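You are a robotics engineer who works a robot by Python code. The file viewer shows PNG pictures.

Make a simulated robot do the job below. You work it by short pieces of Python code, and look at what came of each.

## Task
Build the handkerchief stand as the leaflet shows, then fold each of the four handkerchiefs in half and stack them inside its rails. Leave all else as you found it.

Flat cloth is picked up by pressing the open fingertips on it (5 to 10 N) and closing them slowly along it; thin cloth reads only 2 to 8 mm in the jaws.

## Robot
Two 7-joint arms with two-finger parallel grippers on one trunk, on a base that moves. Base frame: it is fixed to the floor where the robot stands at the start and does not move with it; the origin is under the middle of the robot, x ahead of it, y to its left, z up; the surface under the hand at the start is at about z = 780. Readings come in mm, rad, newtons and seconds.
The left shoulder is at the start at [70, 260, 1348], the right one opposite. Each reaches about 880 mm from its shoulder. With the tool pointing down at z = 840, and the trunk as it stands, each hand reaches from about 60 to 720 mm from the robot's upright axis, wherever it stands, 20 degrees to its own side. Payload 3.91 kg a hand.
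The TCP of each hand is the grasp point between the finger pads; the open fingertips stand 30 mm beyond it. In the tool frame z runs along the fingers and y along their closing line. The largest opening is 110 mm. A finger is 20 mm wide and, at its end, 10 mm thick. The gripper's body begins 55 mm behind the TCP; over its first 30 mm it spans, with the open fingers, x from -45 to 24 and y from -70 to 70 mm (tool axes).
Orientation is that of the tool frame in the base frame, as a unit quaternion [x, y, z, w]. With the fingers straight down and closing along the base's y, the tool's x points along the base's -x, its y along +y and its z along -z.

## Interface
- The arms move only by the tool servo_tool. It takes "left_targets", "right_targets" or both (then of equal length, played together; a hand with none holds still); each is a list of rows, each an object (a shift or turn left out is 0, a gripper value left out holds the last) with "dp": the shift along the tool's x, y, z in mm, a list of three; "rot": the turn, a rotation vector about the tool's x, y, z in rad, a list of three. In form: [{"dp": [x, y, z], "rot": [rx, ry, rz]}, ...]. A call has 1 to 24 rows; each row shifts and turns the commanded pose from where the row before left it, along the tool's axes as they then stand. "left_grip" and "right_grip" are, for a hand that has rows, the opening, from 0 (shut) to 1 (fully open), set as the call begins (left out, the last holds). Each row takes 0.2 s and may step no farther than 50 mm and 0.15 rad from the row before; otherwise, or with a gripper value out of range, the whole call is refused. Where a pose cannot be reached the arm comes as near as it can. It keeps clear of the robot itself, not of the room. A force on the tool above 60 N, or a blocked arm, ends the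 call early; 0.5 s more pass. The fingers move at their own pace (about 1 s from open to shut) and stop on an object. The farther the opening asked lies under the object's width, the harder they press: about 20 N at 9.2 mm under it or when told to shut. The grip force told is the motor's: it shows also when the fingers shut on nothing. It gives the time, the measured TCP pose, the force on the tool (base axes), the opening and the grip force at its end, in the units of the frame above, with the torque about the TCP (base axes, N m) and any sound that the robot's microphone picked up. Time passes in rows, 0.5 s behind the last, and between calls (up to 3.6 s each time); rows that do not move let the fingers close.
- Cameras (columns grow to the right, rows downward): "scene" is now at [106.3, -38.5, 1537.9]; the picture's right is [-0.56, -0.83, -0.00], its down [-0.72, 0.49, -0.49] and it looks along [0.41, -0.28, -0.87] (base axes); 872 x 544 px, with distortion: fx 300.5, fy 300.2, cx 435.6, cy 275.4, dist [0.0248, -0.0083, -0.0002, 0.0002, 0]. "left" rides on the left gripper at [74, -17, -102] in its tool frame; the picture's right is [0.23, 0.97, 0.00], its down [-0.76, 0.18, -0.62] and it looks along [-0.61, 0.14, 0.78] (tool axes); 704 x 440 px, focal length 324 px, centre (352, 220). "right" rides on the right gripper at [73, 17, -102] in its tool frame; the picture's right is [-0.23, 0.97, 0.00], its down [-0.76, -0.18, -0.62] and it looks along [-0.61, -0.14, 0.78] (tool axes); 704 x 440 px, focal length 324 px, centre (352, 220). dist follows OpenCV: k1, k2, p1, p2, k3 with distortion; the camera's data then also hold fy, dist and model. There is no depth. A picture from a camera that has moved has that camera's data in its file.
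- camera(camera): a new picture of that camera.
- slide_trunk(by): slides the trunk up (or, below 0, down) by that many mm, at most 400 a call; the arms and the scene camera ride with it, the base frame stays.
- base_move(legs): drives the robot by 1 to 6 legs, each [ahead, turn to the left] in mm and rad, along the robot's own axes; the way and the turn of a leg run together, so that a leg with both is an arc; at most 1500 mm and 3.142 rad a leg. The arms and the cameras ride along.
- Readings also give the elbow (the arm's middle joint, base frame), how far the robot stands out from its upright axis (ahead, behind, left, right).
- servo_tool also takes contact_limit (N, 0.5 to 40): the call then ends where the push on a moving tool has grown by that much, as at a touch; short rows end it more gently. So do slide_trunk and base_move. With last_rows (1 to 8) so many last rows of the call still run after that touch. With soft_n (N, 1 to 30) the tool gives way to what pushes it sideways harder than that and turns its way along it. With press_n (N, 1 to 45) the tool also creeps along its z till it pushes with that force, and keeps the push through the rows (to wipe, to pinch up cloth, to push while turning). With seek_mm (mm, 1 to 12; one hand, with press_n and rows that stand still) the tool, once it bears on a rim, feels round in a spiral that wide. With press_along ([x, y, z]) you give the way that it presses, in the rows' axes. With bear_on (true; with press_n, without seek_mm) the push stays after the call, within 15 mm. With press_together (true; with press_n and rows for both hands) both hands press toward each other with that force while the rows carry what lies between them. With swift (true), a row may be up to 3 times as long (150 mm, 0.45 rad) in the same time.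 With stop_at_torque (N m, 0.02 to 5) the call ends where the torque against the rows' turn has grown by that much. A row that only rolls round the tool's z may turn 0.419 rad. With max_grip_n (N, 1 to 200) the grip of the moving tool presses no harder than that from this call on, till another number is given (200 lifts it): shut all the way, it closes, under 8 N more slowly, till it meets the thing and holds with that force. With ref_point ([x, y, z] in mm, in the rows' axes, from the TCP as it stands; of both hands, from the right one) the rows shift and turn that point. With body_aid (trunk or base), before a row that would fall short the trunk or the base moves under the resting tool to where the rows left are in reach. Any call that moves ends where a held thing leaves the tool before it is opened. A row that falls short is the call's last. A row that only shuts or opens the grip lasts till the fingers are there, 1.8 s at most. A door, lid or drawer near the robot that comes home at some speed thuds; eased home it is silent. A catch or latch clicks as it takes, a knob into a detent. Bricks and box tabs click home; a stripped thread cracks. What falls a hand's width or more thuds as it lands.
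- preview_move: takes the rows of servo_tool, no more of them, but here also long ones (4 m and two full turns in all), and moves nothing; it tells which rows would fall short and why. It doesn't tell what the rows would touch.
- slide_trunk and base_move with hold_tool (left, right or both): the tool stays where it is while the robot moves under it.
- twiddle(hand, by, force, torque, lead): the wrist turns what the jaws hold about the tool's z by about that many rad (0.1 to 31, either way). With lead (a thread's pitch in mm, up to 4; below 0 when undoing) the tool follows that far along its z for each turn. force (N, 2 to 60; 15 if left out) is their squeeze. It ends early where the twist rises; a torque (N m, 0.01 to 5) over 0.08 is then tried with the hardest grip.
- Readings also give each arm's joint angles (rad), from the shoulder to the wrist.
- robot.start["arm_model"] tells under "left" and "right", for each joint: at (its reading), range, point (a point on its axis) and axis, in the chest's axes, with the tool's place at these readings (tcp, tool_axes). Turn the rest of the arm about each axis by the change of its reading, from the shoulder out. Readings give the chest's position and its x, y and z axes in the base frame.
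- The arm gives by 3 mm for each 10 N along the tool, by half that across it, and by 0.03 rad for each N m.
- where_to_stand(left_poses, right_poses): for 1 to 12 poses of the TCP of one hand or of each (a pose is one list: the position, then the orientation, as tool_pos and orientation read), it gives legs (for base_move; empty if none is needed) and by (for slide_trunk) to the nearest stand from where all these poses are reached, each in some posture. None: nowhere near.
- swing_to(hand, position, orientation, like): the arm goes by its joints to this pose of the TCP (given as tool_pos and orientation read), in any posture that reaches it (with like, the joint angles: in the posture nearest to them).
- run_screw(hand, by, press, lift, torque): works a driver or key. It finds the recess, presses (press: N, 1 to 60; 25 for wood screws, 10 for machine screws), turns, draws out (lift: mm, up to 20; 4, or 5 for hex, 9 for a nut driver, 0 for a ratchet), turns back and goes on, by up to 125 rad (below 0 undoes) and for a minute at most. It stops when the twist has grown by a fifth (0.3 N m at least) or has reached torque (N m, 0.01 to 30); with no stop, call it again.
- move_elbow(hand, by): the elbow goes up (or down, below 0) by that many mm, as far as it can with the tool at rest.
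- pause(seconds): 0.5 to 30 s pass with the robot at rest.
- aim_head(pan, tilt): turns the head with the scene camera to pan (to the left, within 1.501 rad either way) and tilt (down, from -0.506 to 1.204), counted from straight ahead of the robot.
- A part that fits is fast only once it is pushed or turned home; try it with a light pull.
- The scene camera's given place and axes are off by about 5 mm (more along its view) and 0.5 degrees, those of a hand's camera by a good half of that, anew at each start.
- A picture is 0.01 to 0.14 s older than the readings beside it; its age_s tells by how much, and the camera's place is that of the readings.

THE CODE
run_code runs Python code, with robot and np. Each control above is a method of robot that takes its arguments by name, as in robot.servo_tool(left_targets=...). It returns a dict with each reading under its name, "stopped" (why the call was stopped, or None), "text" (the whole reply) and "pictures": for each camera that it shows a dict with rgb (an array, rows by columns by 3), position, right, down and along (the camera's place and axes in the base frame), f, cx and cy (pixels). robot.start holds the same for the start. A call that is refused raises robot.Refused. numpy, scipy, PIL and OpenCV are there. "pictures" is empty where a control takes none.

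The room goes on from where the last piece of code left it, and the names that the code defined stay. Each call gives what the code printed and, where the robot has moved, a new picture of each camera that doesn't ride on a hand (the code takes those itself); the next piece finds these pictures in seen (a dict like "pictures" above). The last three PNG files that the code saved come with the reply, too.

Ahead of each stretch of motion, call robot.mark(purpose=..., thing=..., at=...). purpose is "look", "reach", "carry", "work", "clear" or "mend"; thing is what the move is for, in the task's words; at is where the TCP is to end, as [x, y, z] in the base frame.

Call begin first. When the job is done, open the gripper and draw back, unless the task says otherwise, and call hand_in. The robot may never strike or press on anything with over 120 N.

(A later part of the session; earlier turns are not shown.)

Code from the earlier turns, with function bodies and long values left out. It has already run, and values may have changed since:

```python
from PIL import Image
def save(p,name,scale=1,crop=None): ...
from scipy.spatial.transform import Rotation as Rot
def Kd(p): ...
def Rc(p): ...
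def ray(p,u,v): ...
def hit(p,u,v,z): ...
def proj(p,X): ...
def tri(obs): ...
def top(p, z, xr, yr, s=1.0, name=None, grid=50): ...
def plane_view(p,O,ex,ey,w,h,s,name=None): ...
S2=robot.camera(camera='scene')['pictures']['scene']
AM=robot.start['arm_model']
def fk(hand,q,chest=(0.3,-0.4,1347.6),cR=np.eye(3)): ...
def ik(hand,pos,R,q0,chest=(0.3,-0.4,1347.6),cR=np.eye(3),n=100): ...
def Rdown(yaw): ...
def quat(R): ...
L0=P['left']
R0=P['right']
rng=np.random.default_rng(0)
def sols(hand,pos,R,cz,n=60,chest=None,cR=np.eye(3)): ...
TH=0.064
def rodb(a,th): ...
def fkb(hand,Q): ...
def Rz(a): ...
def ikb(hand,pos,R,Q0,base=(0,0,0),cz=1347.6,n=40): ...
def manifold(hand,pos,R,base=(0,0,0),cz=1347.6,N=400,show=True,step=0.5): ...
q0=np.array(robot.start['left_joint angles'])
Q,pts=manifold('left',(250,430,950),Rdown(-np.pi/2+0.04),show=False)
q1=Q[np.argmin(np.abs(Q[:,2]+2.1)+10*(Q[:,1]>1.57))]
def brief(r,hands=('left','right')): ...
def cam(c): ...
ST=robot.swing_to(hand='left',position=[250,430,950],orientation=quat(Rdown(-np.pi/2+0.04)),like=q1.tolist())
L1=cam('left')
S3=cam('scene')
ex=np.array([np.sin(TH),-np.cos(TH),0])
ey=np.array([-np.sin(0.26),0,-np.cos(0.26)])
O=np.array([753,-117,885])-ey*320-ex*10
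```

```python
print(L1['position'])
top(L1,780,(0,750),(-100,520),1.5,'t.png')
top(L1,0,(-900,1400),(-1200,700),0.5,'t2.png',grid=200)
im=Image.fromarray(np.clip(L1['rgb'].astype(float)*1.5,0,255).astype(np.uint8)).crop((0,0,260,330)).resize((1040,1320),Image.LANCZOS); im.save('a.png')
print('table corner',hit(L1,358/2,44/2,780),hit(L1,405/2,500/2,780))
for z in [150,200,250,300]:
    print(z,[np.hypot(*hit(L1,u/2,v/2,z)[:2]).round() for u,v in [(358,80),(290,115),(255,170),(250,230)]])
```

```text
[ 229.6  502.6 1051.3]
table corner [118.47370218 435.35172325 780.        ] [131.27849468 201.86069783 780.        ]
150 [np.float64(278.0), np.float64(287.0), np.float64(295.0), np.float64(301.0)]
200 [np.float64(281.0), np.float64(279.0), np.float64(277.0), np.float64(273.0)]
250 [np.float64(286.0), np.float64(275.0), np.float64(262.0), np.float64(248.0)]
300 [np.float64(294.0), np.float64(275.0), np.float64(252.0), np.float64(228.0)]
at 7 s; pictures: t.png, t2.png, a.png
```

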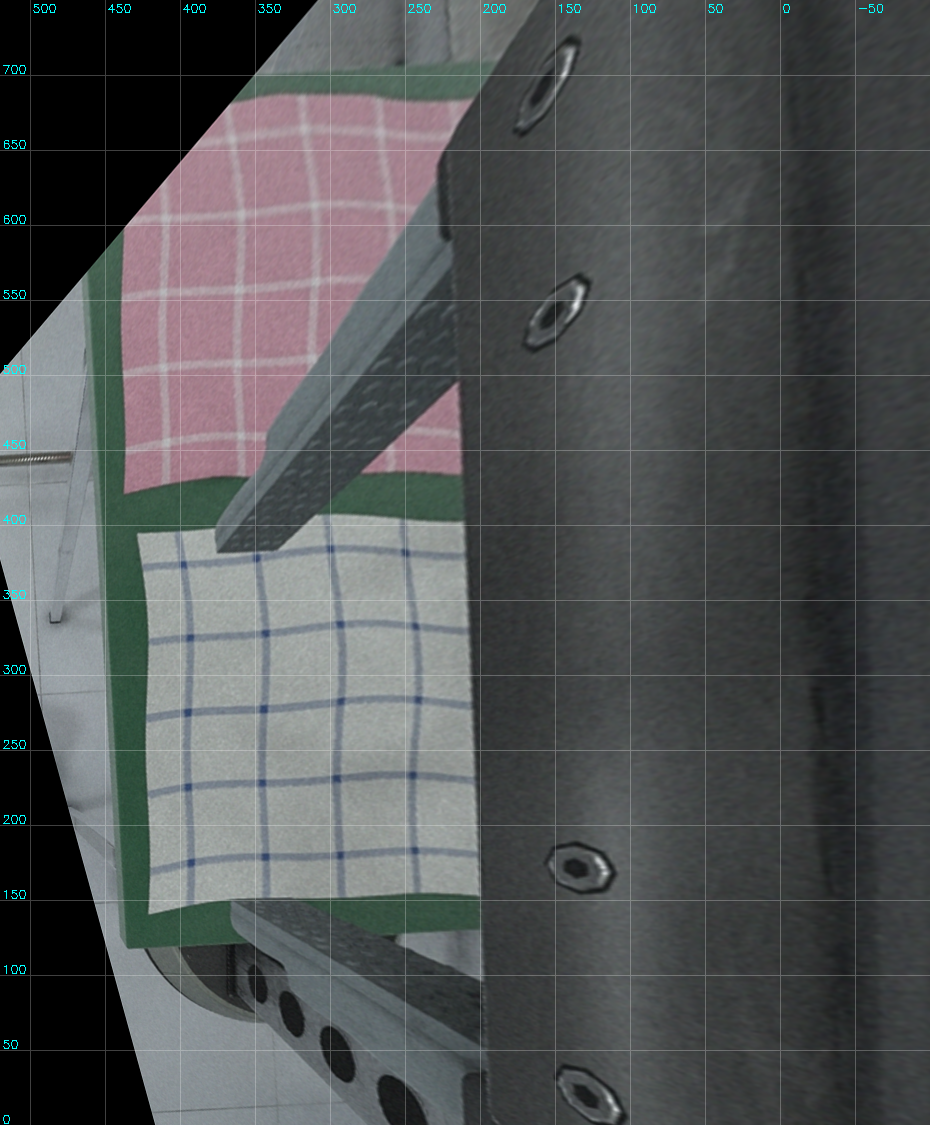

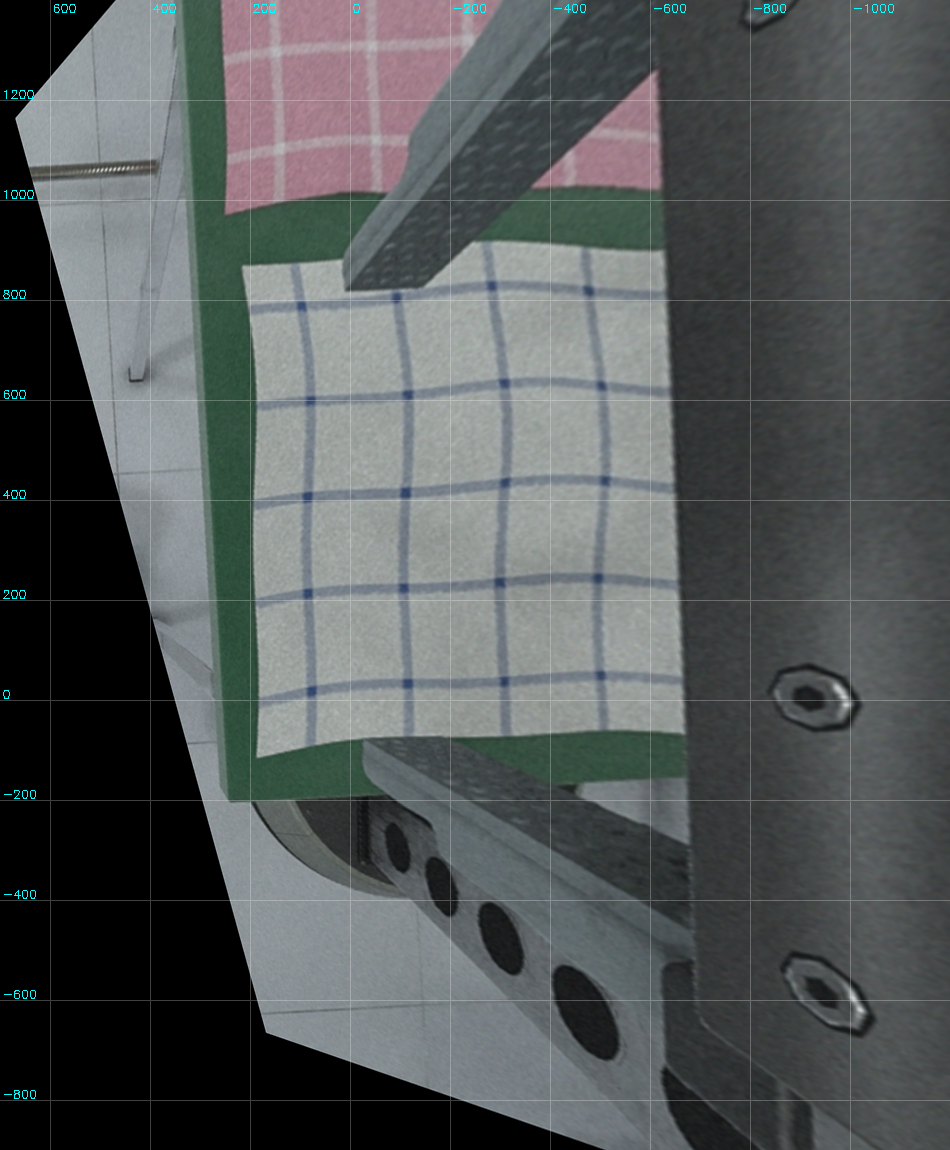

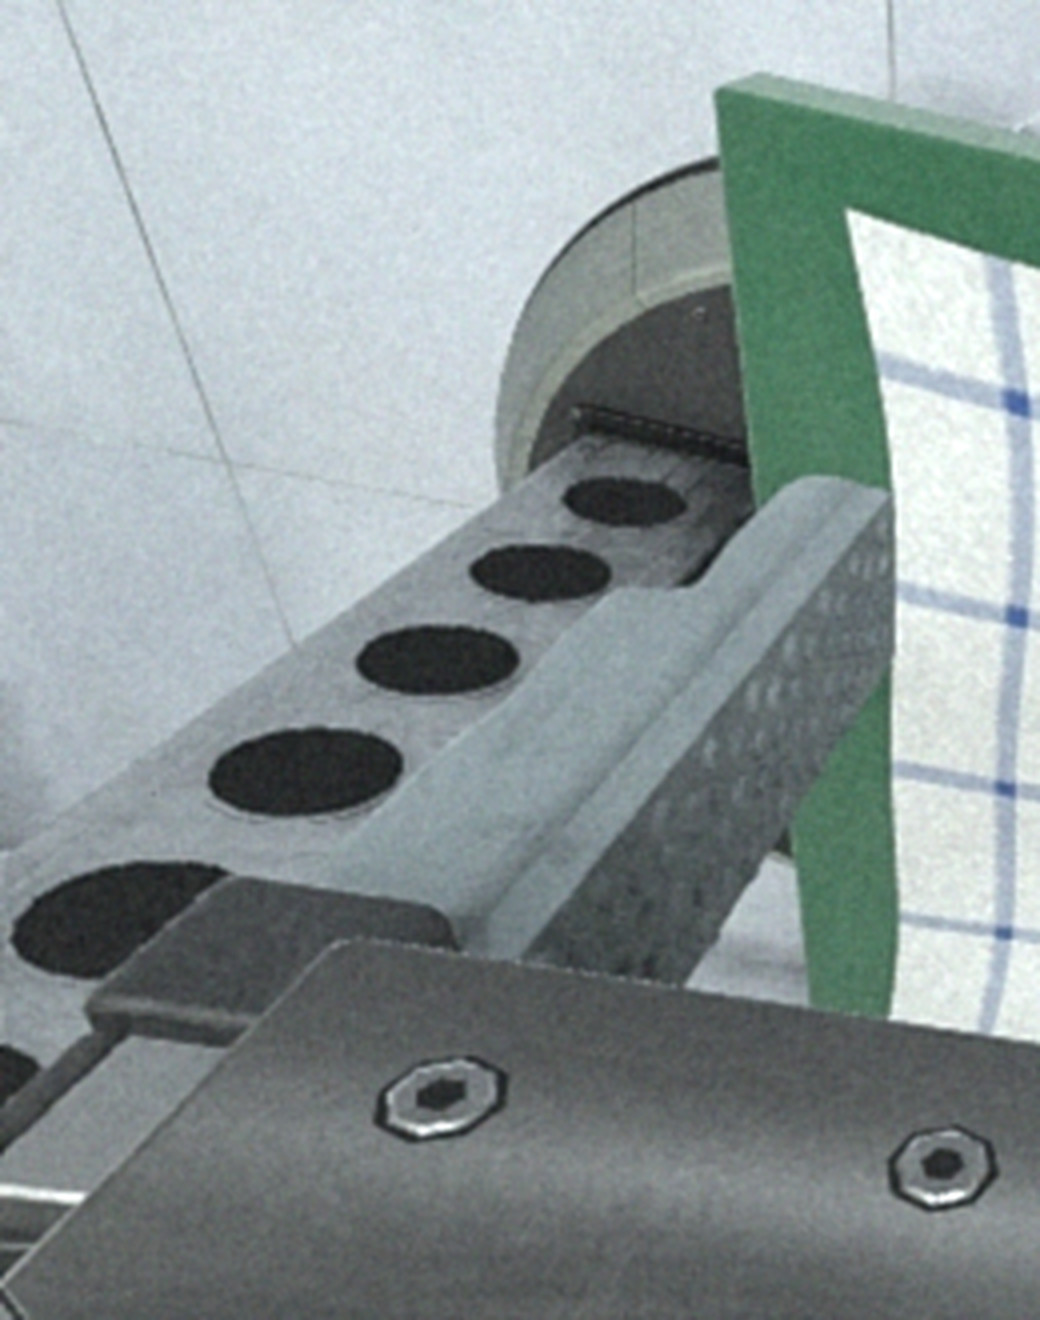

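```python
save(S3,'a.png',4,(230,0,560,260))
def famB(hand,pos,R,base,cz,sign=1,N=24):
    seeds=np.tile([1.3,0.2,sign*2.1,1.5,sign*1.0,-0.2,0],(N,1))+rng.normal(0,1,(N,7))*[0.3,0.3,0.25,0.5,0.2,0.3,1.5]
    Q,pts=ikb(hand,pos,R,seeds,base,cz,25)
    rg=np.array(AM[hand]['range'])
    k=(sign*Q[:,2]>1.0)&(Q[:,1]<1.6)&(sign*Q[:,4]>0)&(Q[:,5]>-1.4)
    if not k.any(): return None
    Q=Q[k];pts=pts[k]; m=np.minimum(Q-rg[:,0],rg[:,1]-Q)[:,:6].min(1); j=m.argmax()
    return m[j],Q[j],pts[j,3]
poses={'brass1':(206,-168,845),'brass1hi':(206,-168,900),'steel2hi':(389,-160,930),'FL':(446,-222,850),'FR':(466,-532,850),'BL':(630,-211,900),'BR':(650,-521,900),'BRhi':(650,-521,940),'blue':(227,-382,850),'bluehi':(227,-382,920),'red':(385,-430,815),'redfar':(690,-222,815),'backhi':(640,-366,990)}
print(list(poses))
for bx in [0,70]:
  for hd in [0.26,0.44,0.6]:
    for cz in [1270,1348,1425]:
        res=[famB('right',p,Rdown(-np.pi/2+TH),(bx,0,hd),cz) for p in poses.values()]
        print(bx,hd,cz,' '.join(' -- ' if x is None else '%.2f'%x[0] for x in res))
```

```text
['brass1', 'brass1hi', 'steel2hi', 'FL', 'FR', 'BL', 'BR', 'BRhi', 'blue', 'bluehi', 'red', 'redfar', 'backhi']
0 0.26 1270  --   --   --  0.09 0.41 0.20 0.35 0.35  --   --  0.35 0.35 0.40
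0 0.26 1348  --   --   --  0.09 0.29 0.23 0.33 0.35 0.06 0.03 0.36 0.42 0.34
0 0.26 1425  --   --   --  0.13 0.39 0.27  --   --  0.19 0.09 0.43  --  0.43
0 0.44 1270  --   --   --  0.27 0.41 0.35 0.42 0.43  --   --  0.30 0.44 0.50
0 0.44 1348  --   --  0.09 0.21 0.33 0.37 0.33 0.38  --   --  0.25 0.46 0.43
0 0.44 1425  --   --  0.08 0.24 0.34 0.39 0.05 0.31 0.06  --  0.32 0.22 0.42
0 0.6 1270  --   --   --  0.19 0.53 0.44 0.44 0.41  --   --  0.22 0.44 0.53
0 0.6 1348  --   --  0.03 0.31 0.22 0.41 0.31 0.37  --   --  0.15 0.45 0.48
0 0.6 1425  --   --  0.20 0.33 0.26 0.40 0.04 0.27  --   --  0.26 0.48 0.42
70 0.26 1270  --   --   --  0.03 0.40 0.13 0.43 0.42  --   --  0.23 0.25 0.37
70 0.26 1348  --   --   --  0.08 0.29 0.13 0.41 0.43  --   --  0.27 0.26 0.43
70 0.26 1425  --   --   --  0.07 0.37 0.17 0.41 0.41 0.06  --  0.34 0.36 0.43
70 0.44 1270  --   --   --  0.08 0.38 0.29 0.47 0.45  --   --  0.20 0.36 0.41
70 0.44 1348  --   --   --  0.22 0.28 0.31 0.39 0.42  --   --  0.17 0.39 0.43
70 0.44 1425  --   --  0.02 0.18 0.28 0.30 0.36 0.36  --   --  0.27 0.43 0.42
70 0.6 1270  --   --   --  0.02 0.38 0.40 0.48 0.57  --   --  0.08 0.42 0.45
70 0.6 1348  --   --   --  0.19 0.16 0.34 0.26 0.35  --   --  0.04 0.43 0.46
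70 0.6 1425  --   --  0.15 0.27 0.19 0.41 0.29 0.31  --   --  0.17 0.50 0.40
at 7 s; pictures: a.png
```

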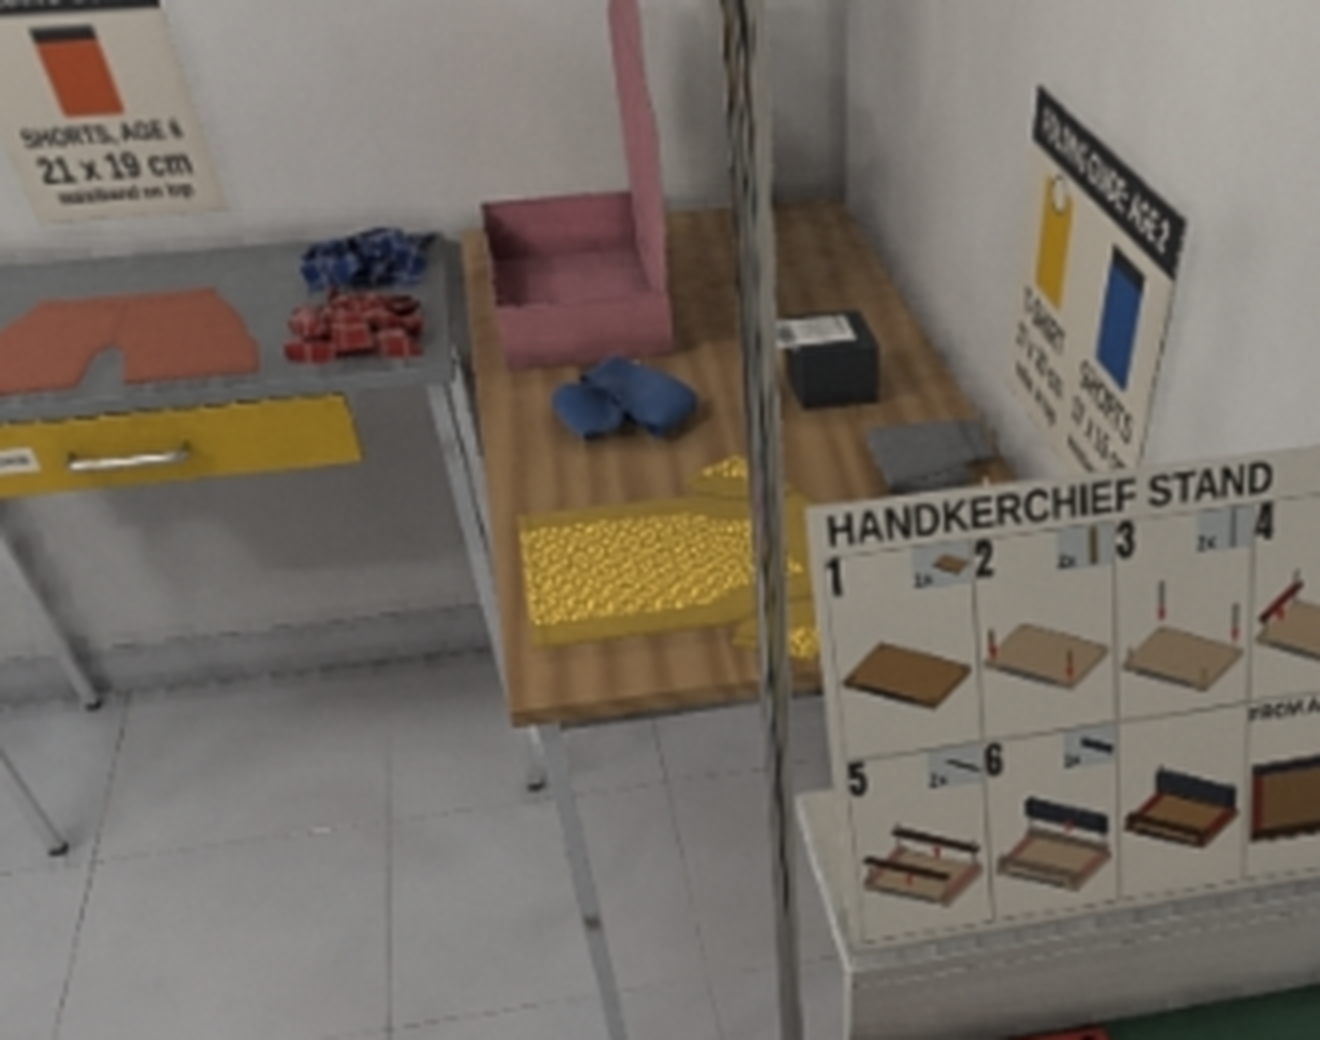

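```python
f=lambda u,v:(230+u/4,v/4)
A=hit(S3,*f(0,705),0);B=hit(S3,*f(490,652),0);print(A,B,np.arctan2(A[0]-B[0],B[1]-A[1]))
dirw=np.array([np.cos(TH),np.sin(TH),0])
d=(A@dirw+B@dirw)/2
for uv in [(846,10),(845,100),(843,190)]:
    r_=ray(S3,*f(*uv)); X=S3['position']+r_*(d-S3['position']@dirw)/(r_@dirw); print(X, 'wall offset',X@[-np.sin(TH),np.cos(TH),0])
nw=np.array([-np.sin(TH),np.cos(TH),0])
print('table right edge offset',hit(S2,440+632/5,230+73/5,780)@nw,hit(S2,440+1215/5,230+962/5,780)@nw,hit(R0,330+148/4,120+470/4,780)@nw)
# wooden table against the wall
for z in [720,750,780]:
    print(z,[ (hit(S3,*f(*uv),z)@nw).round() for uv in [(838,203),(1020,475),(513,715),(463,232)]],(hit(S3,*f(838,203),z)@dirw).round(),d)
print(list(poses))
for bx in [-150,-100]:
  for hd in [0.35,0.5,0.65]:
    for cz in [1300,1360,1425]:
        res=[famB('right',p,Rdown(-np.pi/2+TH),(bx,0,hd),cz) for p in poses.values()]
        print(bx,hd,cz,' '.join(' -- ' if x is None else '%.2f'%x[0] for x in res))
```

```text
[2551.3014087  1371.82312716    0.        ] [2605.01357729  361.22571671    0.        ] -3.0884936865321104
[2661.19540652 -429.17101755 1027.9529457 ] wall offset -598.4926357078347
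[2661.20638773 -429.34236462  915.29556101] wall offset -598.6643342869609
[2661.10266653 -427.72393408  791.54440055] wall offset -597.042583543562
table right edge offset -606.4700631463603 -608.2068621523991 -596.4680173408057
720 [np.float64(-627.0), np.float64(-648.0), np.float64(76.0), np.float64(73.0)] 2800.0 2628.2989401928808
750 [np.float64(-605.0), np.float64(-625.0), np.float64(72.0), np.float64(69.0)] 2703.0 2628.2989401928808
780 [np.float64(-583.0), np.float64(-602.0), np.float64(69.0), np.float64(66.0)] 2606.0 2628.2989401928808
['brass1', 'brass1hi', 'steel2hi', 'FL', 'FR', 'BL', 'BR', 'BRhi', 'blue', 'bluehi', 'red', 'redfar', 'backhi']
-150 0.35 1300 0.02 0.03 0.11 0.28 0.35  --   --   --  0.30 0.18 0.39  --   -- 
-150 0.35 1360  --   --  0.10 0.29 0.34  --   --   --  0.28 0.31 0.41  --   -- 
-150 0.35 1425  --   --  0.12 0.33 0.10  --   --   --  0.35 0.27 0.47  --   -- 
-150 0.5 1300 0.11  --  0.23 0.40 0.36 0.37  --   --  0.26 0.16 0.38  --  0.25
-150 0.5 1360 0.10 0.13 0.24 0.40 0.32 0.23  --   --  0.21 0.26 0.36  --  0.03
-150 0.5 1425 0.04 0.07 0.24 0.41 0.24  --   --   --  0.27 0.19 0.40  --   -- 
-150 0.65 1300 0.05  --  0.33 0.41 0.24 0.40  --   --  0.18 0.17 0.31  --  0.28
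-150 0.65 1360 0.21 0.06 0.38 0.38 0.26 0.38  --   --  0.11 0.19 0.29  --  0.31
-150 0.65 1425 0.15 0.21 0.36 0.37 0.32 0.04  --   --  0.14 0.12 0.36  --   -- 
-100 0.35 1300  --   --  0.08 0.19 0.38 0.41  --   --  0.23 0.06 0.37  --  0.31
-100 0.35 1360  --   --  0.09 0.24 0.37 0.42  --   --  0.21 0.22 0.40  --  0.35
-100 0.35 1425  --   --  0.07 0.25 0.41 0.05  --   --  0.26 0.24 0.45  --  0.21
-100 0.5 1300  --   --  0.22 0.36 0.36 0.41  --   --  0.15 0.06 0.33  --  0.32
-100 0.5 1360 0.07 0.04 0.21 0.35 0.29 0.42  --   --  0.14 0.17 0.33  --  0.38
-100 0.5 1425 0.02 0.06 0.20 0.36 0.37 0.44  --   --  0.17 0.13 0.39  --  0.37
-100 0.65 1300  --   --  0.16 0.36 0.30 0.44  --   --  0.05 0.09 0.28 0.24 0.47
-100 0.65 1360 0.14  --  0.31 0.38 0.24 0.39  --   --   --  0.10 0.25  --  0.40
-100 0.65 1425 0.10 0.18 0.31 0.42 0.52 0.43  --   --  0.08  --  0.33  --  0.37
at 7 s; pictures: none, as the robot has not moved
```

```python
def tool_pt(p,st,hand,u,v,axis,val):
    Rt=Rot.from_quat(st[hand+'_orientation']).as_matrix(); pt=np.array(st[hand+'_tool_pos'])
    o=Rt.T@(np.array(p['position'])-pt); d=Rt.T@ray(p,u,v)
    return o+d*(val-o[axis])/d[axis]
for nm,(u,v) in {'plate bl':(163,473),'plate br':(1180,617)}.items(): print(nm,tool_pt(L0,robot.start,'left',u/2,v/2,2,-55).round(1))
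for nm,(u,v) in {'plate tl':(0,640),'plate tr':(1305,792),'carrier':(45,508),'carrier2':(115,440)}.items(): print(nm,tool_pt(L0,robot.start,'left',u/2,v/2,0,22).round(1),tool_pt(L0,robot.start,'left',u/2,v/2,0,12).round(1))
for nm,(u,v) in {'tipL':(445,246),'tipL2':(447,325),'tipLo':(400,240),'tipR':(940,352),'tipR2':(906,415)}.items(): print(nm,tool_pt(L0,robot.start,'left',u/2,v/2,2,30).round(1))
save(S3,'a.png',6,(640,150,850,290))
y0=Rdown(TH); y9=Rdown(TH-np.pi/2)
PS={'drag0':((548,-371,830),y9),'drag1':((545,-326,830),y9),'b1':((206,-168,842),y0),'b1h':((206,-168,885),y0),'b2':((268,-165,842),y0),'s1h':((329,-162,940),y0),'s2h':((389,-160,940),y0),
'FL':((443,-177,860),y0),'FR':((463,-487,860),y0),'BL':((627,-166,930),y0),'BR':((647,-476,930),y0),
'red':((385,-430,815),y9),'redfar':((690,-222,815),y9),'rL':((535,-172,950),y0),'rR':((555,-482,950),y0),'br2':((278,-394,815),y9),'blue':((227,-382,840),y9),'blueh':((227,-382,900),y9),'back':((637,-321,990),y9)}
def famB(hand,pos,R,base,cz,sign=1,N=12):
    seeds=np.tile([1.3,0.2,sign*2.1,1.5,sign*1.0,-0.2,0],(N,1))+rng.normal(0,1,(N,7))*[0.25,0.25,0.25,0.4,0.2,0.3,1.0]
    Q,pts=ikb(hand,pos,R,seeds,base,cz,20)
    rg=np.array(AM[hand]['range'])
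    k=(sign*Q[:,2]>1.0)&(Q[:,1]<1.6)&(sign*Q[:,4]>0)&(Q[:,5]>-1.4)
    if not k.any(): return None
    Q=Q[k];pts=pts[k]; m=np.minimum(Q-rg[:,0],rg[:,1]-Q)[:,:6].min(1); j=m.argmax()
    return m[j],Q[j],pts[j,3]
print(' '*22,' '.join('%5s'%k[:5] for k in PS))
for b in [(-170,0,0.65),(-170,0,0.8),(-120,0,0.65),(-120,0,0.8),(-50,0,0.5),(-50,0,0.65),(0,0,0.5),(-60,80,0.4),(-60,80,0.65)]:
    for cz in [1340,1420]:
        res=[famB('right',p,R,b,cz) for p,R in PS.values()]
        print('%-17s'%(b,),cz,' '.join('  -- ' if x is None else ' %.2f'%x[0] for x in res))
```

```text
plate bl [ 21.6 -60.  -55. ]
plate br [ 24.1  51.6 -55. ]
plate tl [ 22.  -59.5 -74. ] [ 12.  -67.5 -68.6]
plate tr [ 22.   55.2 -73.7] [ 12.   69.2 -68.2]
carrier [ 22.  -65.5 -61.5] [ 12.  -74.5 -53.7]
carrier2 [ 22.  -66.  -52.1] [ 12.  -75.2 -42.5]
tipL [ 10.  -59.4  30. ]
tipL2 [ -9.1 -59.3  30. ]
tipLo [  9.2 -68.6  30. ]
tipR [ 9.9 53.7 30. ]
tipR2 [-9.1 53.6 30. ]
                       drag0 drag1    b1   b1h    b2   s1h   s2h    FL    FR    BL    BR   red redfa    rL    rR   br2  blue blueh  back
(-170, 0, 0.65)   1340  0.36  0.32   --   0.09  0.19   --   0.27  0.22  0.26  0.33   --   0.23   --   0.44  0.22  0.23  0.15  0.24  0.29
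(-170, 0, 0.65)   1420  0.11  0.07  0.17  0.15  0.25  0.33  0.34  0.43  0.36  0.12   --   0.33   --   0.39  0.17  0.29  0.15  0.16   -- 
(-170, 0, 0.8)    1340  0.30  0.33  0.02  0.04   --   0.20   --   0.33  0.14  0.33   --   0.21   --   0.34  0.19  0.04  0.02  0.19  0.37
(-170, 0, 0.8)    1420  0.24  0.30  0.20   --   0.25   --   0.31  0.38  0.45  0.35   --   0.34   --   0.39  0.33  0.21  0.06  0.02  0.04
(-120, 0, 0.65)   1340  0.37  0.36  0.12   --    --   0.11   --   0.34  0.13  0.32   --   0.26   --   0.39  0.28  0.12  0.06  0.13  0.39
(-120, 0, 0.65)   1420  0.39  0.43  0.12  0.02  0.10   --   0.14  0.39  0.33  0.34   --   0.33   --   0.43  0.13  0.22  0.11  0.04  0.28
(-120, 0, 0.8)    1340  0.31  0.30   --    --   0.06  0.06   --   0.30  0.05  0.34  0.04  0.15   --   0.34  0.11  0.02   --   0.03  0.35
(-120, 0, 0.8)    1420  0.38  0.37  0.18  0.05  0.28   --    --   0.27  0.32  0.35   --   0.35   --   0.26  0.17  0.11   --    --   0.37
(-50, 0, 0.5)     1340  0.41  0.38   --    --    --    --    --   0.23  0.22  0.34  0.26  0.27  0.42  0.22  0.22  0.14   --   0.04  0.37
(-50, 0, 0.5)     1420  0.43  0.43   --    --   0.03   --   0.16  0.10  0.32  0.40  0.04  0.29   --   0.29  0.07  0.25  0.11  0.02  0.40
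(-50, 0, 0.65)    1340  0.35  0.36   --    --   0.09   --   0.08  0.13  0.22  0.41  0.11  0.16  0.42  0.36   --    --    --    --   0.46
(-50, 0, 0.65)    1420  0.36  0.41   --    --   0.11   --    --   0.32  0.24  0.37  0.06  0.21  0.17  0.39  0.18  0.13   --    --   0.29
(0, 0, 0.5)       1340  0.37  0.39   --    --    --    --    --   0.16  0.30  0.29  0.29  0.20  0.40  0.20  0.35  0.04   --    --   0.47
(0, 0, 0.5)       1420  0.38  0.43   --    --    --    --   0.12  0.14  0.11  0.27  0.32  0.21  0.43  0.23  0.19  0.18  0.02   --   0.37
(-60, 80, 0.4)    1340  0.34  0.41  0.10   --   0.24  0.09   --   0.22  0.15  0.27   --   0.30   --   0.35  0.27  0.22  0.10  0.20  0.38
(-60, 80, 0.4)    1420  0.44  0.44  0.10  0.19  0.11   --   0.03  0.25  0.33  0.36   --   0.38   --   0.27  0.25  0.27  0.16  0.15  0.39
(-60, 80, 0.65)   1340  0.32  0.30   --    --   0.02   --   0.15   --   0.06  0.22  0.03  0.17  0.35   --   0.35  0.02   --   0.02  0.19
(-60, 80, 0.65)   1420  0.36  0.35  0.03   --   0.02  0.18  0.27  0.34  0.31  0.35   --   0.27   --   0.32  0.18  0.15   --    --   0.35
at 7 s; pictures: a.png
```

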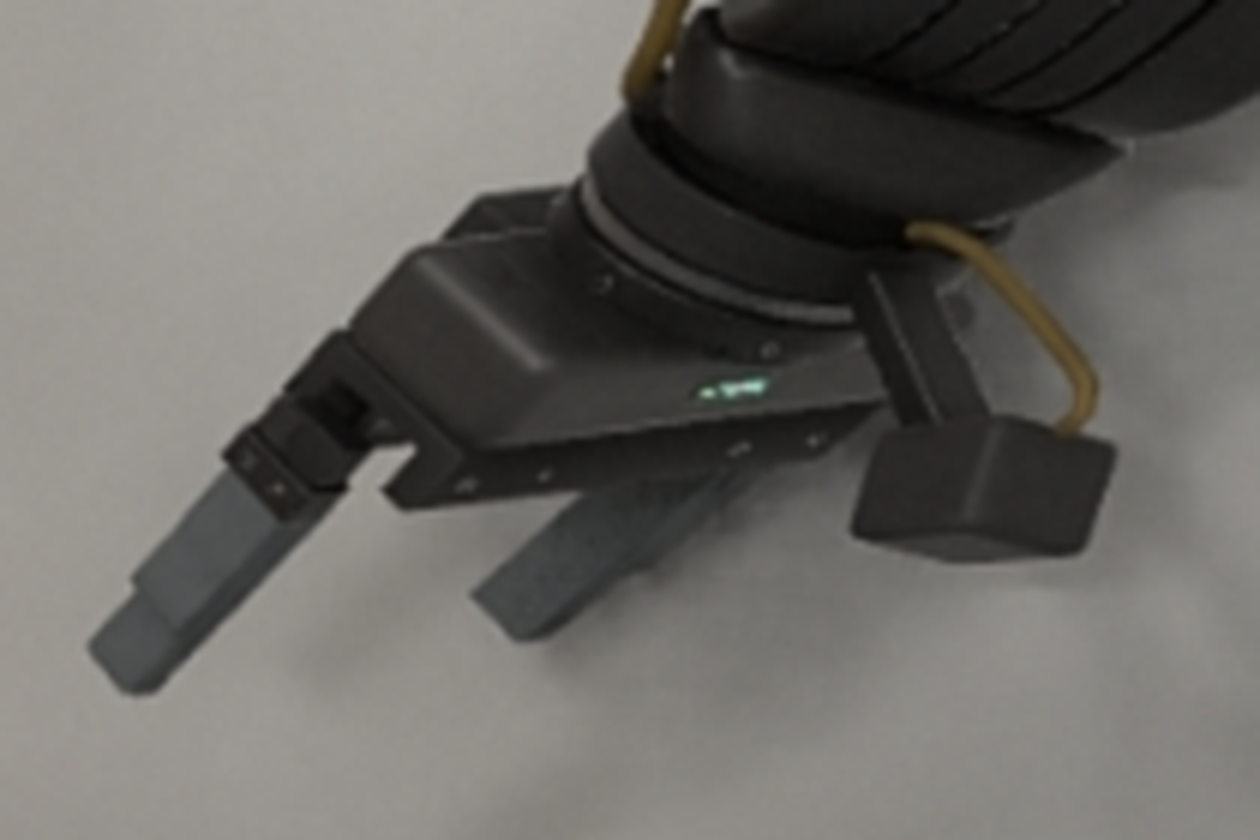

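```python
def swivel(hand,Ps,Rs,base,cz,sign=1,j3=np.arange(1.3,2.55,0.1),n=25):
    cR=Rz(base[2]); c=np.array([base[0],base[1],cz])
    Ps=np.array(Ps,float);Rs=np.array(Rs)
    m=len(Ps);k=len(j3)
    pos=np.repeat((Ps-c)@cR,k,0); R=np.repeat(cR.T@Rs,k,0)
    Q=np.tile([1.3,0.2,0,1.6,sign*1.0,-0.2,0.],(m*k,1)); Q[:,2]=sign*np.tile(j3,m)
    p,T,_,_=fkb(hand,Q)
    ax=fkb(hand,Q[:1])[3][0,6,2]
    D=R@T.transpose(0,2,1); Q[:,6]=np.sign(ax)*np.arctan2(D[:,1,0]-D[:,0,1],D[:,0,0]+D[:,1,1])
    for it in range(n):
        p,T,pts,axs=fkb(hand,Q)
        e=np.c_[(pos-p)/300,Rot.from_matrix(R@T.transpose(0,2,1)).as_rotvec()]
        J=np.concatenate([np.cross(axs,p[:,None]-pts)/300,axs],2).transpose(0,2,1); J[:,:,2]=0
        dq=np.einsum('nji,nj->ni',J,np.linalg.solve(J@J.transpose(0,2,1)+2e-4*np.eye(6),e[...,None])[...,0])
        s=np.abs(dq).max(1,keepdims=True); dq*=np.minimum(1,0.3/np.maximum(s,1e-9)); Q=Q+dq
    Q[:,6]=(Q[:,6]+np.pi)%(2*np.pi)-np.pi
    rg=np.array(AM[hand]['range'])
    mg=np.minimum(Q-rg[:,0],rg[:,1]-Q)[:,:6].min(1); mg[np.linalg.norm(e,axis=1)>2e-3]=-9
    mg=mg.reshape(m,k); j=mg.argmax(1); i=np.arange(m)
    return mg[i,j],Q.reshape(m,k,7)[i,j],(pts@cR.T+c).reshape(m,k,7,3)[i,j]
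Ps=[p for p,R in PS.values()];Rs=[R for p,R in PS.values()]
print(' '*22,' '.join('%5s'%k[:5] for k in PS))
for b in [(-200,0,0.65),(-150,0,0.5),(-150,0,0.65),(-150,0,0.8),(-100,0,0.65),(-60,60,0.5),(-60,60,0.65),(-20,80,0.5),(-20,40,0.4),(0,0,0.5),(0,0,0.35)]:
    for cz in [1340,1420]:
        mg,Q,pts=swivel('right',Ps,Rs,b,cz)
        print('%-17s'%(b,),cz,' '.join('  -- ' if x<-1 else '%5.2f'%x for x in mg))
```

```text
drag0 drag1    b1   b1h    b2   s1h   s2h    FL    FR    BL    BR   red redfa    rL    rR   br2  blue blueh  back
(-200, 0, 0.65)   1340  0.05  0.37  0.27  0.16  0.30  0.36  0.39  0.41  0.27  0.07   --   0.30   --   0.41   --   0.26  0.17  0.27   -- 
(-200, 0, 0.65)   1420   --    --   0.21  0.25  0.27  0.37  0.38  0.46  0.46   --    --   0.62   --   0.41   --   0.30  0.22  0.17   -- 
(-150, 0, 0.5)    1340  0.37  0.40  0.10  0.11  0.16  0.21  0.26  0.31  0.37  0.37   --   0.37   --   0.40  0.35  0.27  0.17  0.27  0.30
(-150, 0, 0.5)    1420   --   0.24  0.07  0.07  0.14  0.18  0.25  0.34  0.37   --    --   0.39   --   0.43   --   0.36  0.27  0.18   -- 
(-150, 0, 0.65)   1340  0.37  0.37  0.17  0.05  0.27  0.20  0.37  0.37  0.27  0.37   --   0.27   --   0.43  0.36  0.17  0.07  0.17  0.37
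(-150, 0, 0.65)   1420  0.39  0.47  0.17  0.18  0.22  0.32  0.37  0.44  0.58  0.37   --   0.58   --   0.42  0.26  0.27  0.17  0.07  0.28
(-150, 0, 0.8)    1340  0.29  0.33  0.01 -0.21  0.17  0.14  0.32  0.37  0.17  0.37   --   0.17   --   0.44  0.27  0.07 -0.17  0.00  0.37
(-150, 0, 0.8)    1420  0.65  0.57  0.24  0.10  0.28  0.27  0.33  0.37  0.55  0.37   --   0.49   --   0.37  0.57  0.24  0.06 -0.14  0.29
(-100, 0, 0.65)   1340  0.37  0.37  0.07 -0.40  0.19  0.06  0.23  0.37  0.27  0.41   --   0.25   --   0.42  0.37  0.07 -0.09  0.07  0.44
(-100, 0, 0.65)   1420  0.40  0.41  0.07  0.16  0.17  0.27  0.32  0.37  0.43  0.42   --   0.31   --   0.40  0.28  0.19  0.07 -0.07  0.37
(-60, 60, 0.5)    1340  0.37  0.37 -0.14 -0.67  0.17  0.03  0.19  0.37  0.30  0.42   --   0.27   --   0.41  0.37  0.16  0.07  0.05  0.43
(-60, 60, 0.5)    1420  0.42  0.43  0.12  0.14  0.17  0.26  0.28  0.34  0.35  0.44   --   0.46   --   0.41  0.31  0.24  0.09  0.06  0.37
(-60, 60, 0.65)   1340  0.32  0.36 -0.80   --   0.00 -0.02  0.13  0.32  0.21  0.42   --   0.17  0.37  0.41  0.37 -0.01 -0.36 -0.40  0.47
(-60, 60, 0.65)   1420  0.51  0.37  0.17 -0.28  0.26  0.17  0.27  0.37  0.49  0.40   --   0.39   --   0.37  0.26  0.16 -0.03 -0.30  0.37
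(-20, 80, 0.5)    1340  0.37  0.37 -0.87   --   0.04 -0.06  0.09  0.35  0.27  0.42  0.26  0.22  0.41  0.40  0.39  0.07 -0.19 -0.05  0.47
(-20, 80, 0.5)    1420  0.38  0.40  0.15 -0.23  0.17  0.17  0.27  0.35  0.45  0.43   --   0.44   --   0.37  0.31  0.26  0.06 -0.15  0.38
(-20, 40, 0.4)    1340  0.38  0.39  0.02   --   0.09 -0.02  0.13  0.20  0.37  0.34  0.36  0.27  0.44  0.27  0.42  0.17  0.03  0.07  0.44
(-20, 40, 0.4)    1420  0.45  0.47 -0.06  0.02  0.04  0.13  0.16  0.19  0.36  0.36   --   0.36   --   0.27  0.37  0.27  0.12  0.05  0.40
(0, 0, 0.5)       1340  0.37  0.37 -0.92   --   0.05 -0.12  0.04  0.19  0.27  0.33  0.37  0.19  0.46  0.27  0.46 -0.01 -0.50 -0.65  0.47
(0, 0, 0.5)       1420  0.40  0.43 -0.27 -0.27 -0.08  0.07  0.12  0.17  0.27  0.35  0.37  0.27  0.47  0.27  0.37  0.17 -0.01 -0.41  0.40
(0, 0, 0.35)      1340  0.41  0.42 -0.29 -0.75 -0.16 -0.02  0.01  0.07  0.37  0.21  0.37  0.27  0.47  0.14  0.44  0.16 -0.08 -0.12  0.43
(0, 0, 0.35)      1420  0.47  0.44 -0.31 -0.33 -0.18 -0.08 -0.01  0.07  0.37  0.24  0.37  0.37   --   0.15  0.37  0.27  0.15 -0.01  0.42
at 7 s; pictures: none, as the robot has not moved
```

```python
robot.mark(purpose="look",thing="free room on the left for turning the base",at=[250,430,950])
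r=robot.aim_head(pan=1.5,tilt=0.6)
qr=np.array(r['right_joint angles'])
b1=(-150,0,0.65)
mg,Q,pts=swivel('right',[(520,-371,960)],[y9],b1,1348); print(mg,Q,pts[0,3])
qB=Q[0]
for s in np.linspace(0,1,11):
    p,T,pp,_=fk('right',qr+(qB-qr)*s,(-150,0,1348),Rz(0.65)); print(p.round(),T[:,2].round(2),pp[3].round(),pp[4].round(),pp[5].round())
```

```text
[0.43838734] [[ 1.60775393  0.62420117  2.1         1.43572081  1.02769266  0.10063627 -1.49382535]] [ 441.87661618 -181.38919467 1343.34409777]
[ 463. -157. 1170.] [-0. -0. -1.] [ 326. -280. 1597.] [ 435. -154. 1432.] [ 463. -157. 1360.]
[ 508.  -30. 1289.] [ 0.2   0.53 -0.82] [ 303. -350. 1576.] [ 428. -168. 1499.] [ 469. -130. 1445.]
[ 503.   24. 1488.] [ 0.29  0.89 -0.34] [ 285. -408. 1537.] [ 406. -210. 1568.] [ 449. -146. 1553.]
[ 435.  -35. 1698.] [0.19 0.95 0.26] [ 277. -447. 1484.] [ 370. -278. 1617.] [ 400. -215. 1650.]
[ 320. -200. 1838.] [-0.08  0.67  0.74] [ 282. -465. 1424.] [ 328. -367. 1631.] [ 335. -328. 1698.]
[ 199. -426. 1846.] [-0.4   0.17  0.9 ] [ 299. -461. 1365.] [ 294. -458. 1599.] [ 274. -459. 1674.]
[ 122. -638. 1709.] [-0.64 -0.35  0.68] [ 328. -434. 1317.] [ 283. -531. 1526.] [ 244. -571. 1579.]
[ 129. -763. 1471.] [-0.69 -0.7   0.18] [ 364. -388. 1287.] [ 304. -567. 1426.] [ 261. -630. 1437.]
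[ 224. -754. 1214.] [-0.54 -0.74 -0.41] [ 399. -326. 1280.] [ 358. -552. 1326.] [ 327. -614. 1291.]
[ 374. -610. 1024.] [-0.26 -0.47 -0.85] [ 428. -255. 1300.] [ 433. -484. 1252.] [ 423. -522. 1185.]
[ 520. -371.  960.] [-0. -0. -1.] [ 442. -181. 1343.] [ 512. -372. 1227.] [ 520. -371. 1150.]
at 9 s; pictures: scene
```

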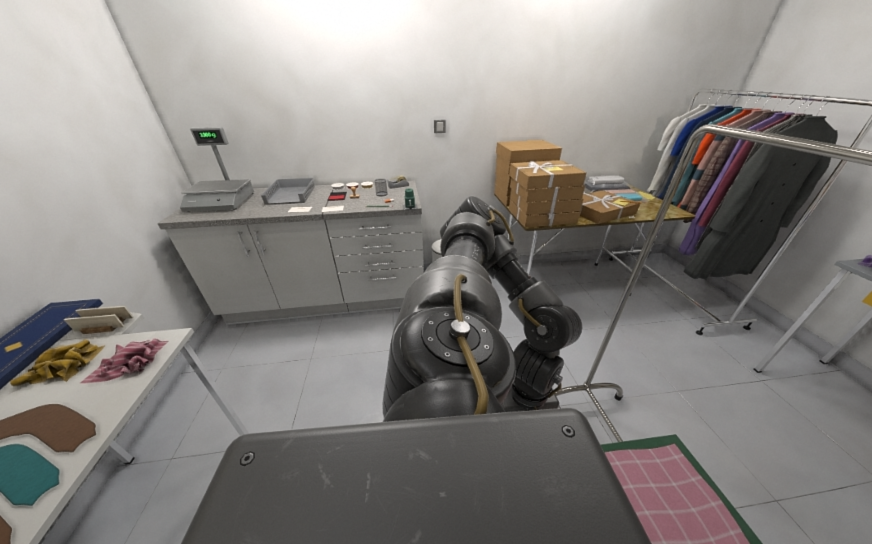

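```python
SL=seen['scene']
print('rear table',[hit(SL,u,v,750).round() for u,v in [(193,328),(50,544),(120,438)]], 'leg foot',hit(SL,130,462,0).round())
print(' '*22,' '.join('%5s'%k[:5] for k in PS))
def vclear(pts):  # distance of elbow centre from the wall
    return pts[...,3,:]@nw+603
for b in [(-150,0,0.65),(-100,60,0.65),(-60,40,0.65),(0,0,0.65),(-60,0,0.8),(0,0,0.8),(-100,120,0.3)]:
    for cz in [1340,1420]:
        mg,Q,pts=swivel('right',Ps,Rs,b,cz,sign=-1,j3=np.arange(1.0,2.55,0.1))
        print('%-17s'%(b,),cz,' '.join('  -- ' if x<-1 else '%5.2f'%x for x in mg))
        print(' '*22,' '.join('  -- ' if x<-1 else '%5.0f'%c for x,c in zip(mg,vclear(pts))))
```

```text
rear table [array([-812., 1003.,  750.]), array([-736.,  355.,  750.]), array([-760.,  581.,  750.])] leg foot [-1363.   901.    -0.]
                       drag0 drag1    b1   b1h    b2   s1h   s2h    FL    FR    BL    BR   red redfa    rL    rR   br2  blue blueh  back
(-150, 0, 0.65)   1340  0.70  0.67  0.20  0.06  0.32  0.20  0.39  0.57  0.91  0.44   --   0.97   --   0.40  0.46  0.64  0.46  0.31  0.34
                         205   213   268   291   196   221   214   231   131   325   --    126   --    247   161   121   123    87   253
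(-150, 0, 0.65)   1420  0.62  0.75  0.48  0.33  0.59  0.41  0.57  0.71  0.93  0.54   --   1.14   --   0.55  0.67  0.89  0.70  0.51  0.47
                         259   261   187   187   200   206   232   252   160   361   --    149   --    269   191   127   116   118   281
(-100, 60, 0.65)  1340  0.82  0.78  0.16  0.03  0.24  0.08  0.25  0.61  0.96  0.46  0.14  0.98  0.25  0.38  0.62  0.69  0.53  0.38  0.31
                         218   223   258   247   200   214   202   227   177   303   279   177   417   240   186   173   172   189   241
(-100, 60, 0.65)  1420  0.79  0.89  0.43  0.28  0.50  0.30  0.45  0.81  0.94  0.57   --   1.09   --   0.57  0.78  0.94  0.77  0.59  0.52
                         260   260   198   192   209   205   213   255   197   327   --    188   --    261   209   182   176   172   263
(-60, 40, 0.65)   1340  0.87  0.82  0.12 -0.04  0.17 -0.03  0.12  0.49  0.90  0.45  0.55  0.84  0.64  0.37  0.82  0.59  0.45  0.30  0.27
                         179   187   238   266   255   238   217   198   152   266   212   154   332   215   153   151   149   158   189
(-60, 40, 0.65)   1420  0.97  0.94  0.39  0.24  0.45  0.21  0.34  0.72  1.11  0.58  0.43  1.07  0.17  0.57  0.94  0.85  0.70  0.51  0.53
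                         212   218   179   174   192   194   198   223   161   287   244   163   398   235   163   161   156   151   210
(0, 0, 0.65)      1340  0.86  0.78  0.09   --   0.11 -0.19 -0.04  0.32  0.80  0.44  0.66  0.64  0.66  0.36  0.72  0.46  0.35  0.07  0.24
                         121   128   306   --    336   377   273   175   118   222   119   108   252   190    90   113   112   107   122
(0, 0, 0.65)      1420  1.03  0.97  0.37  0.07  0.39  0.10  0.20  0.57  1.03  0.57  0.83  0.90  0.77  0.54  0.90  0.72  0.60  0.41  0.53
                         149   163   164   457   167   296   256   186   113   240   141   119   296   209   107   122   119   113   143
(-60, 0, 0.8)     1340  0.99  0.94  0.01 -0.05  0.15 -0.08  0.06  0.42  0.90  0.45  0.93  0.79  0.69  0.37  0.72  0.56  0.44  0.27  0.49
                         188   190   482   321   293   261   225   205   180   251   189   175   304   205   176   174   170   167   183
(-60, 0, 0.8)     1420  1.15  1.07  0.38  0.23  0.42  0.17  0.28  0.66  0.97  0.64  0.74  0.97  0.56  0.64  0.92  0.82  0.68  0.49  0.62
                         206   213   285   290   200   267   210   216   177   277   212   178   365   233   179   174   171   169   195
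(0, 0, 0.8)       1340  0.84  0.75  0.10   --  -0.02 -0.21 -0.08  0.28  0.87  0.45  0.81  0.70  0.76  0.29  0.68  0.54 -0.46 -0.28  0.68
                         176   179   406   --    483   382   261   197   173   222   168   167   259   190   194   164   279   252   179
(0, 0, 0.8)       1420  1.09  1.00  0.39  0.20  0.38  0.09  0.17  0.53  0.87  0.67  1.01  0.87  0.87  0.48  0.88  0.79  0.68  0.17  0.85
                         189   187   237   435   182   289   265   204   168   250   181   171   298   204   177   163   159   184   184
(-100, 120, 0.3)  1340  0.57  0.57  0.26  0.12  0.38  0.28  0.39  0.54  0.62  0.40   --   0.77   --   0.41  0.07  0.82  0.62  0.48  0.17
                         284   275   186   221   199   208   227   249   194   375   --    161   --    281   261   133   126   116   355
(-100, 120, 0.3)  1420   --   0.27  0.53  0.38  0.64  0.48  0.53  0.65  0.41  0.37   --   0.87   --   0.50   --   1.05  0.86  0.67   -- 
                         --    344   197   189   216   219   240   273   249   431   --    196   --    299   --    158   138   128   --
at 9 s; pictures: none, as the robot has not moved
```

```python
b1=(-65,0,0.8)
mg,Q,pts=swivel('right',Ps,Rs,b1,1415,sign=-1,j3=np.arange(1.0,2.55,0.1))
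for k,m,q,p in zip(PS,mg,Q,pts): print('%7s'%k,'%.2f'%m,q.round(2),p[3].round(),p[4].round(),'J5 wall',(p[4]@nw+603).round())
mg,Q,pts=swivel('right',[(540,-340,1000)],[y9],b1,1415,sign=-1); print(mg,Q,pts[0,3])
qA=Q[0].copy()
for s in np.linspace(0,1,11):
    p,T,pp,_=fk('right',qr+(qA-qr)*s,(-65,0,1415),Rz(0.8)); print(p.round(),T[:,2].round(2),pp[3].round(),pp[4].round(),pp[5].round())
```

```text
drag0 1.14 [ 0.16  1.37 -1.4   1.22 -0.33  0.13 -2.49] [ 447. -369. 1311.] [ 542. -364. 1097.] J5 wall 206.0
  drag1 1.07 [ 0.31  1.36 -1.5   1.32 -0.38  0.03 -2.43] [ 456. -358. 1312.] [ 544. -324. 1098.] J5 wall 244.0
     b1 0.36 [ 0.45  0.98 -2.2   2.15  0.19 -1.1   2.47] [ 444. -279. 1198.] [ 263. -207. 1067.] J5 wall 379.0
    b1h 0.22 [ 0.5   1.02 -2.3   2.3   0.39 -1.18  2.31] [ 452. -286. 1215.] [ 257. -218. 1104.] J5 wall 369.0
     b2 0.41 [-0.24  1.09 -1.    2.11 -0.48 -0.97  2.45] [ 380. -379. 1218.] [ 320. -203. 1076.] J5 wall 380.0
    s1h 0.16 [ 1.13  1.27 -2.4   2.35 -0.5  -0.85  2.92] [ 501. -301. 1339.] [ 387. -171. 1181.] J5 wall 408.0
    s2h 0.28 [ 0.13  1.38 -1.    2.23 -0.93 -0.66  2.86] [ 453. -365. 1320.] [ 435. -170. 1191.] J5 wall 405.0
     FL 0.66 [ 0.08  1.28 -1.    1.86 -0.73 -0.51  2.53] [ 443. -359. 1284.] [ 475. -197. 1118.] J5 wall 376.0
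     FR 0.97 [-0.15  1.46 -1.6   1.29  0.18  0.18  2.34] [ 429. -399. 1346.] [ 453. -478. 1126.] J5 wall 97.0
     BL 0.63 [ 1.16  1.29 -1.9   1.44 -0.84 -0.02  2.47] [ 507. -293. 1353.] [ 628. -167. 1198.] J5 wall 396.0
     BR 0.72 [ 0.53  1.41 -1.8   0.75 -0.39  0.64  2.1 ] [ 462. -360. 1335.] [ 621. -438. 1182.] J5 wall 127.0
    red 0.97 [-0.17  1.37 -1.6   1.48  0.2  -0.11 -2.42] [ 419. -398. 1312.] [ 391. -436. 1082.] J5 wall 143.0
 redfar 0.54 [ 0.84  0.93 -2.    0.57 -0.53  0.47 -2.38] [ 498. -204. 1239.] [ 664. -198. 1074.] J5 wall 363.0
     rL 0.62 [ 1.14  1.43 -1.9   1.85 -0.84 -0.24  2.64] [ 484. -340. 1372.] [ 552. -180. 1215.] J5 wall 388.0
     rR 0.91 [ 0.12  1.66 -1.6   1.28 -0.1   0.37  2.27] [ 441. -396. 1416.] [ 536. -462. 1212.] J5 wall 108.0
    br2 0.81 [-0.24  1.29 -1.7   1.71  0.39 -0.4  -2.53] [ 400. -404. 1286.] [ 297. -417. 1077.] J5 wall 168.0
   blue 0.67 [-0.27  1.27 -1.8   1.85  0.57 -0.53 -2.64] [ 392. -408. 1281.] [ 248. -415. 1097.] J5 wall 173.0
  blueh 0.48 [-0.18  1.38 -2.    2.03  0.72 -0.55 -2.75] [ 412. -408. 1320.] [ 245. -418. 1156.] J5 wall 170.0
   back 0.59 [ 0.3   1.58 -1.    1.37 -0.88  0.14 -2.56] [ 457. -379. 1399.] [ 631. -312. 1257.] J5 wall 251.0
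[0.74896066] [[ 0.8186086   1.78327353 -1.7         1.76430934 -0.69217173 -0.00376306 -2.43746175]] [ 412.61342553 -421.14942716 1446.29111326]
[ 564.  -64. 1237.] [-0. -0. -1.] [ 447. -205. 1664.] [ 536.  -65. 1499.] [ 565.  -63. 1427.]
[ 590. -113. 1241.] [ 0.06  0.02 -1.  ] [ 436. -247. 1660.] [ 548. -116. 1502.] [ 579. -117. 1431.]
[ 606. -163. 1237.] [ 0.11  0.03 -0.99] [ 425. -286. 1650.] [ 556. -166. 1497.] [ 586. -169. 1426.]
[ 612. -209. 1224.] [ 0.13  0.04 -0.99] [ 415. -322. 1633.] [ 558. -213. 1484.] [ 587. -217. 1412.]
[ 612. -251. 1203.] [ 0.15  0.04 -0.99] [ 407. -353. 1612.] [ 558. -254. 1463.] [ 584. -259. 1391.]
[ 605. -285. 1175.] [ 0.14  0.04 -0.99] [ 401. -379. 1587.] [ 555. -288. 1436.] [ 578. -293. 1362.]
[ 594. -311. 1141.] [ 0.13  0.04 -0.99] [ 397. -399. 1559.] [ 552. -315. 1405.] [ 570. -319. 1330.]
[ 580. -328. 1105.] [ 0.1   0.04 -0.99] [ 397. -413. 1530.] [ 547. -333. 1370.] [ 562. -335. 1294.]
[ 566. -338. 1068.] [ 0.07  0.03 -1.  ] [ 399. -421. 1501.] [ 544. -342. 1334.] [ 553. -344. 1257.]
[ 552. -341. 1032.] [ 0.03  0.02 -1.  ] [ 405. -424. 1472.] [ 541. -344. 1300.] [ 546. -345. 1222.]
[ 540. -340. 1000.] [-0. -0. -1.] [ 413. -421. 1446.] [ 540. -340. 1268.] [ 540. -340. 1190.]
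at 9 s; pictures: none, as the robot has not moved
```

```python
robot.mark(purpose="reach",thing="base board of the stand",at=[545,-371,830])
r=robot.base_move(legs=[[-65,0],[0,0.8]]); brief(r)
if r['stopped'] is None:
    r=robot.slide_trunk(by=67); 
    r=robot.aim_head(pan=-0.9,tilt=0.9); brief(r)
ST=r
R1=cam('right'); save(R1,'r.png',2)
```

```text
t=12.6 stop=None base=[-65.4, 4.3, 0.804] cz=1348.6
 left: p=[-200.9, 478.3, 949.8] o=[0.357, 0.934, 0.001, -0.001] F=[0.3, -0.1, 0.0] T=[0.01, 0.04, 0.0] w=110.0 g=0.0
     q=[1.381, 1.381, -2.049, 2.377, -1.101, -0.492, 0.925] el=[-402.0, 553.0, 1316.0]
 right: p=[565.1, -60.6, 1170.1] o=[-0.392, 0.92, -0.002, -0.001] F=[-0.2, 0.4, -0.1] T=[-0.05, -0.02, 0.0] w=110.0 g=0.0
     q=[-0.403, 2.428, -0.145, 2.093, -0.62, 0.375, 2.41] el=[449.0, -204.0, 1597.0]
t=16.6 stop=None base=[-65.4, 4.3, 0.804] cz=1416.3
 left: p=[-200.8, 478.3, 1016.9] o=[0.357, 0.934, 0.001, -0.001] F=[0.1, -0.3, -0.1] T=[0.04, 0.01, 0.0] w=110.0 g=0.1
     q=[1.367, 1.381, -2.037, 2.375, -1.101, -0.494, 0.922] el=[-402.0, 553.0, 1383.0]
 right: p=[565.0, -60.8, 1237.2] o=[-0.392, 0.92, -0.001, 0.0] F=[-0.6, 0.4, -0.2] T=[-0.05, -0.07, -0.01] w=110.0 g=0.1
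     q=[-0.405, 2.426, -0.141, 2.093, -0.621, 0.374, 2.41] el=[450.0, -204.0, 1664.0]
at 17 s; pictures: scene, r.png
```

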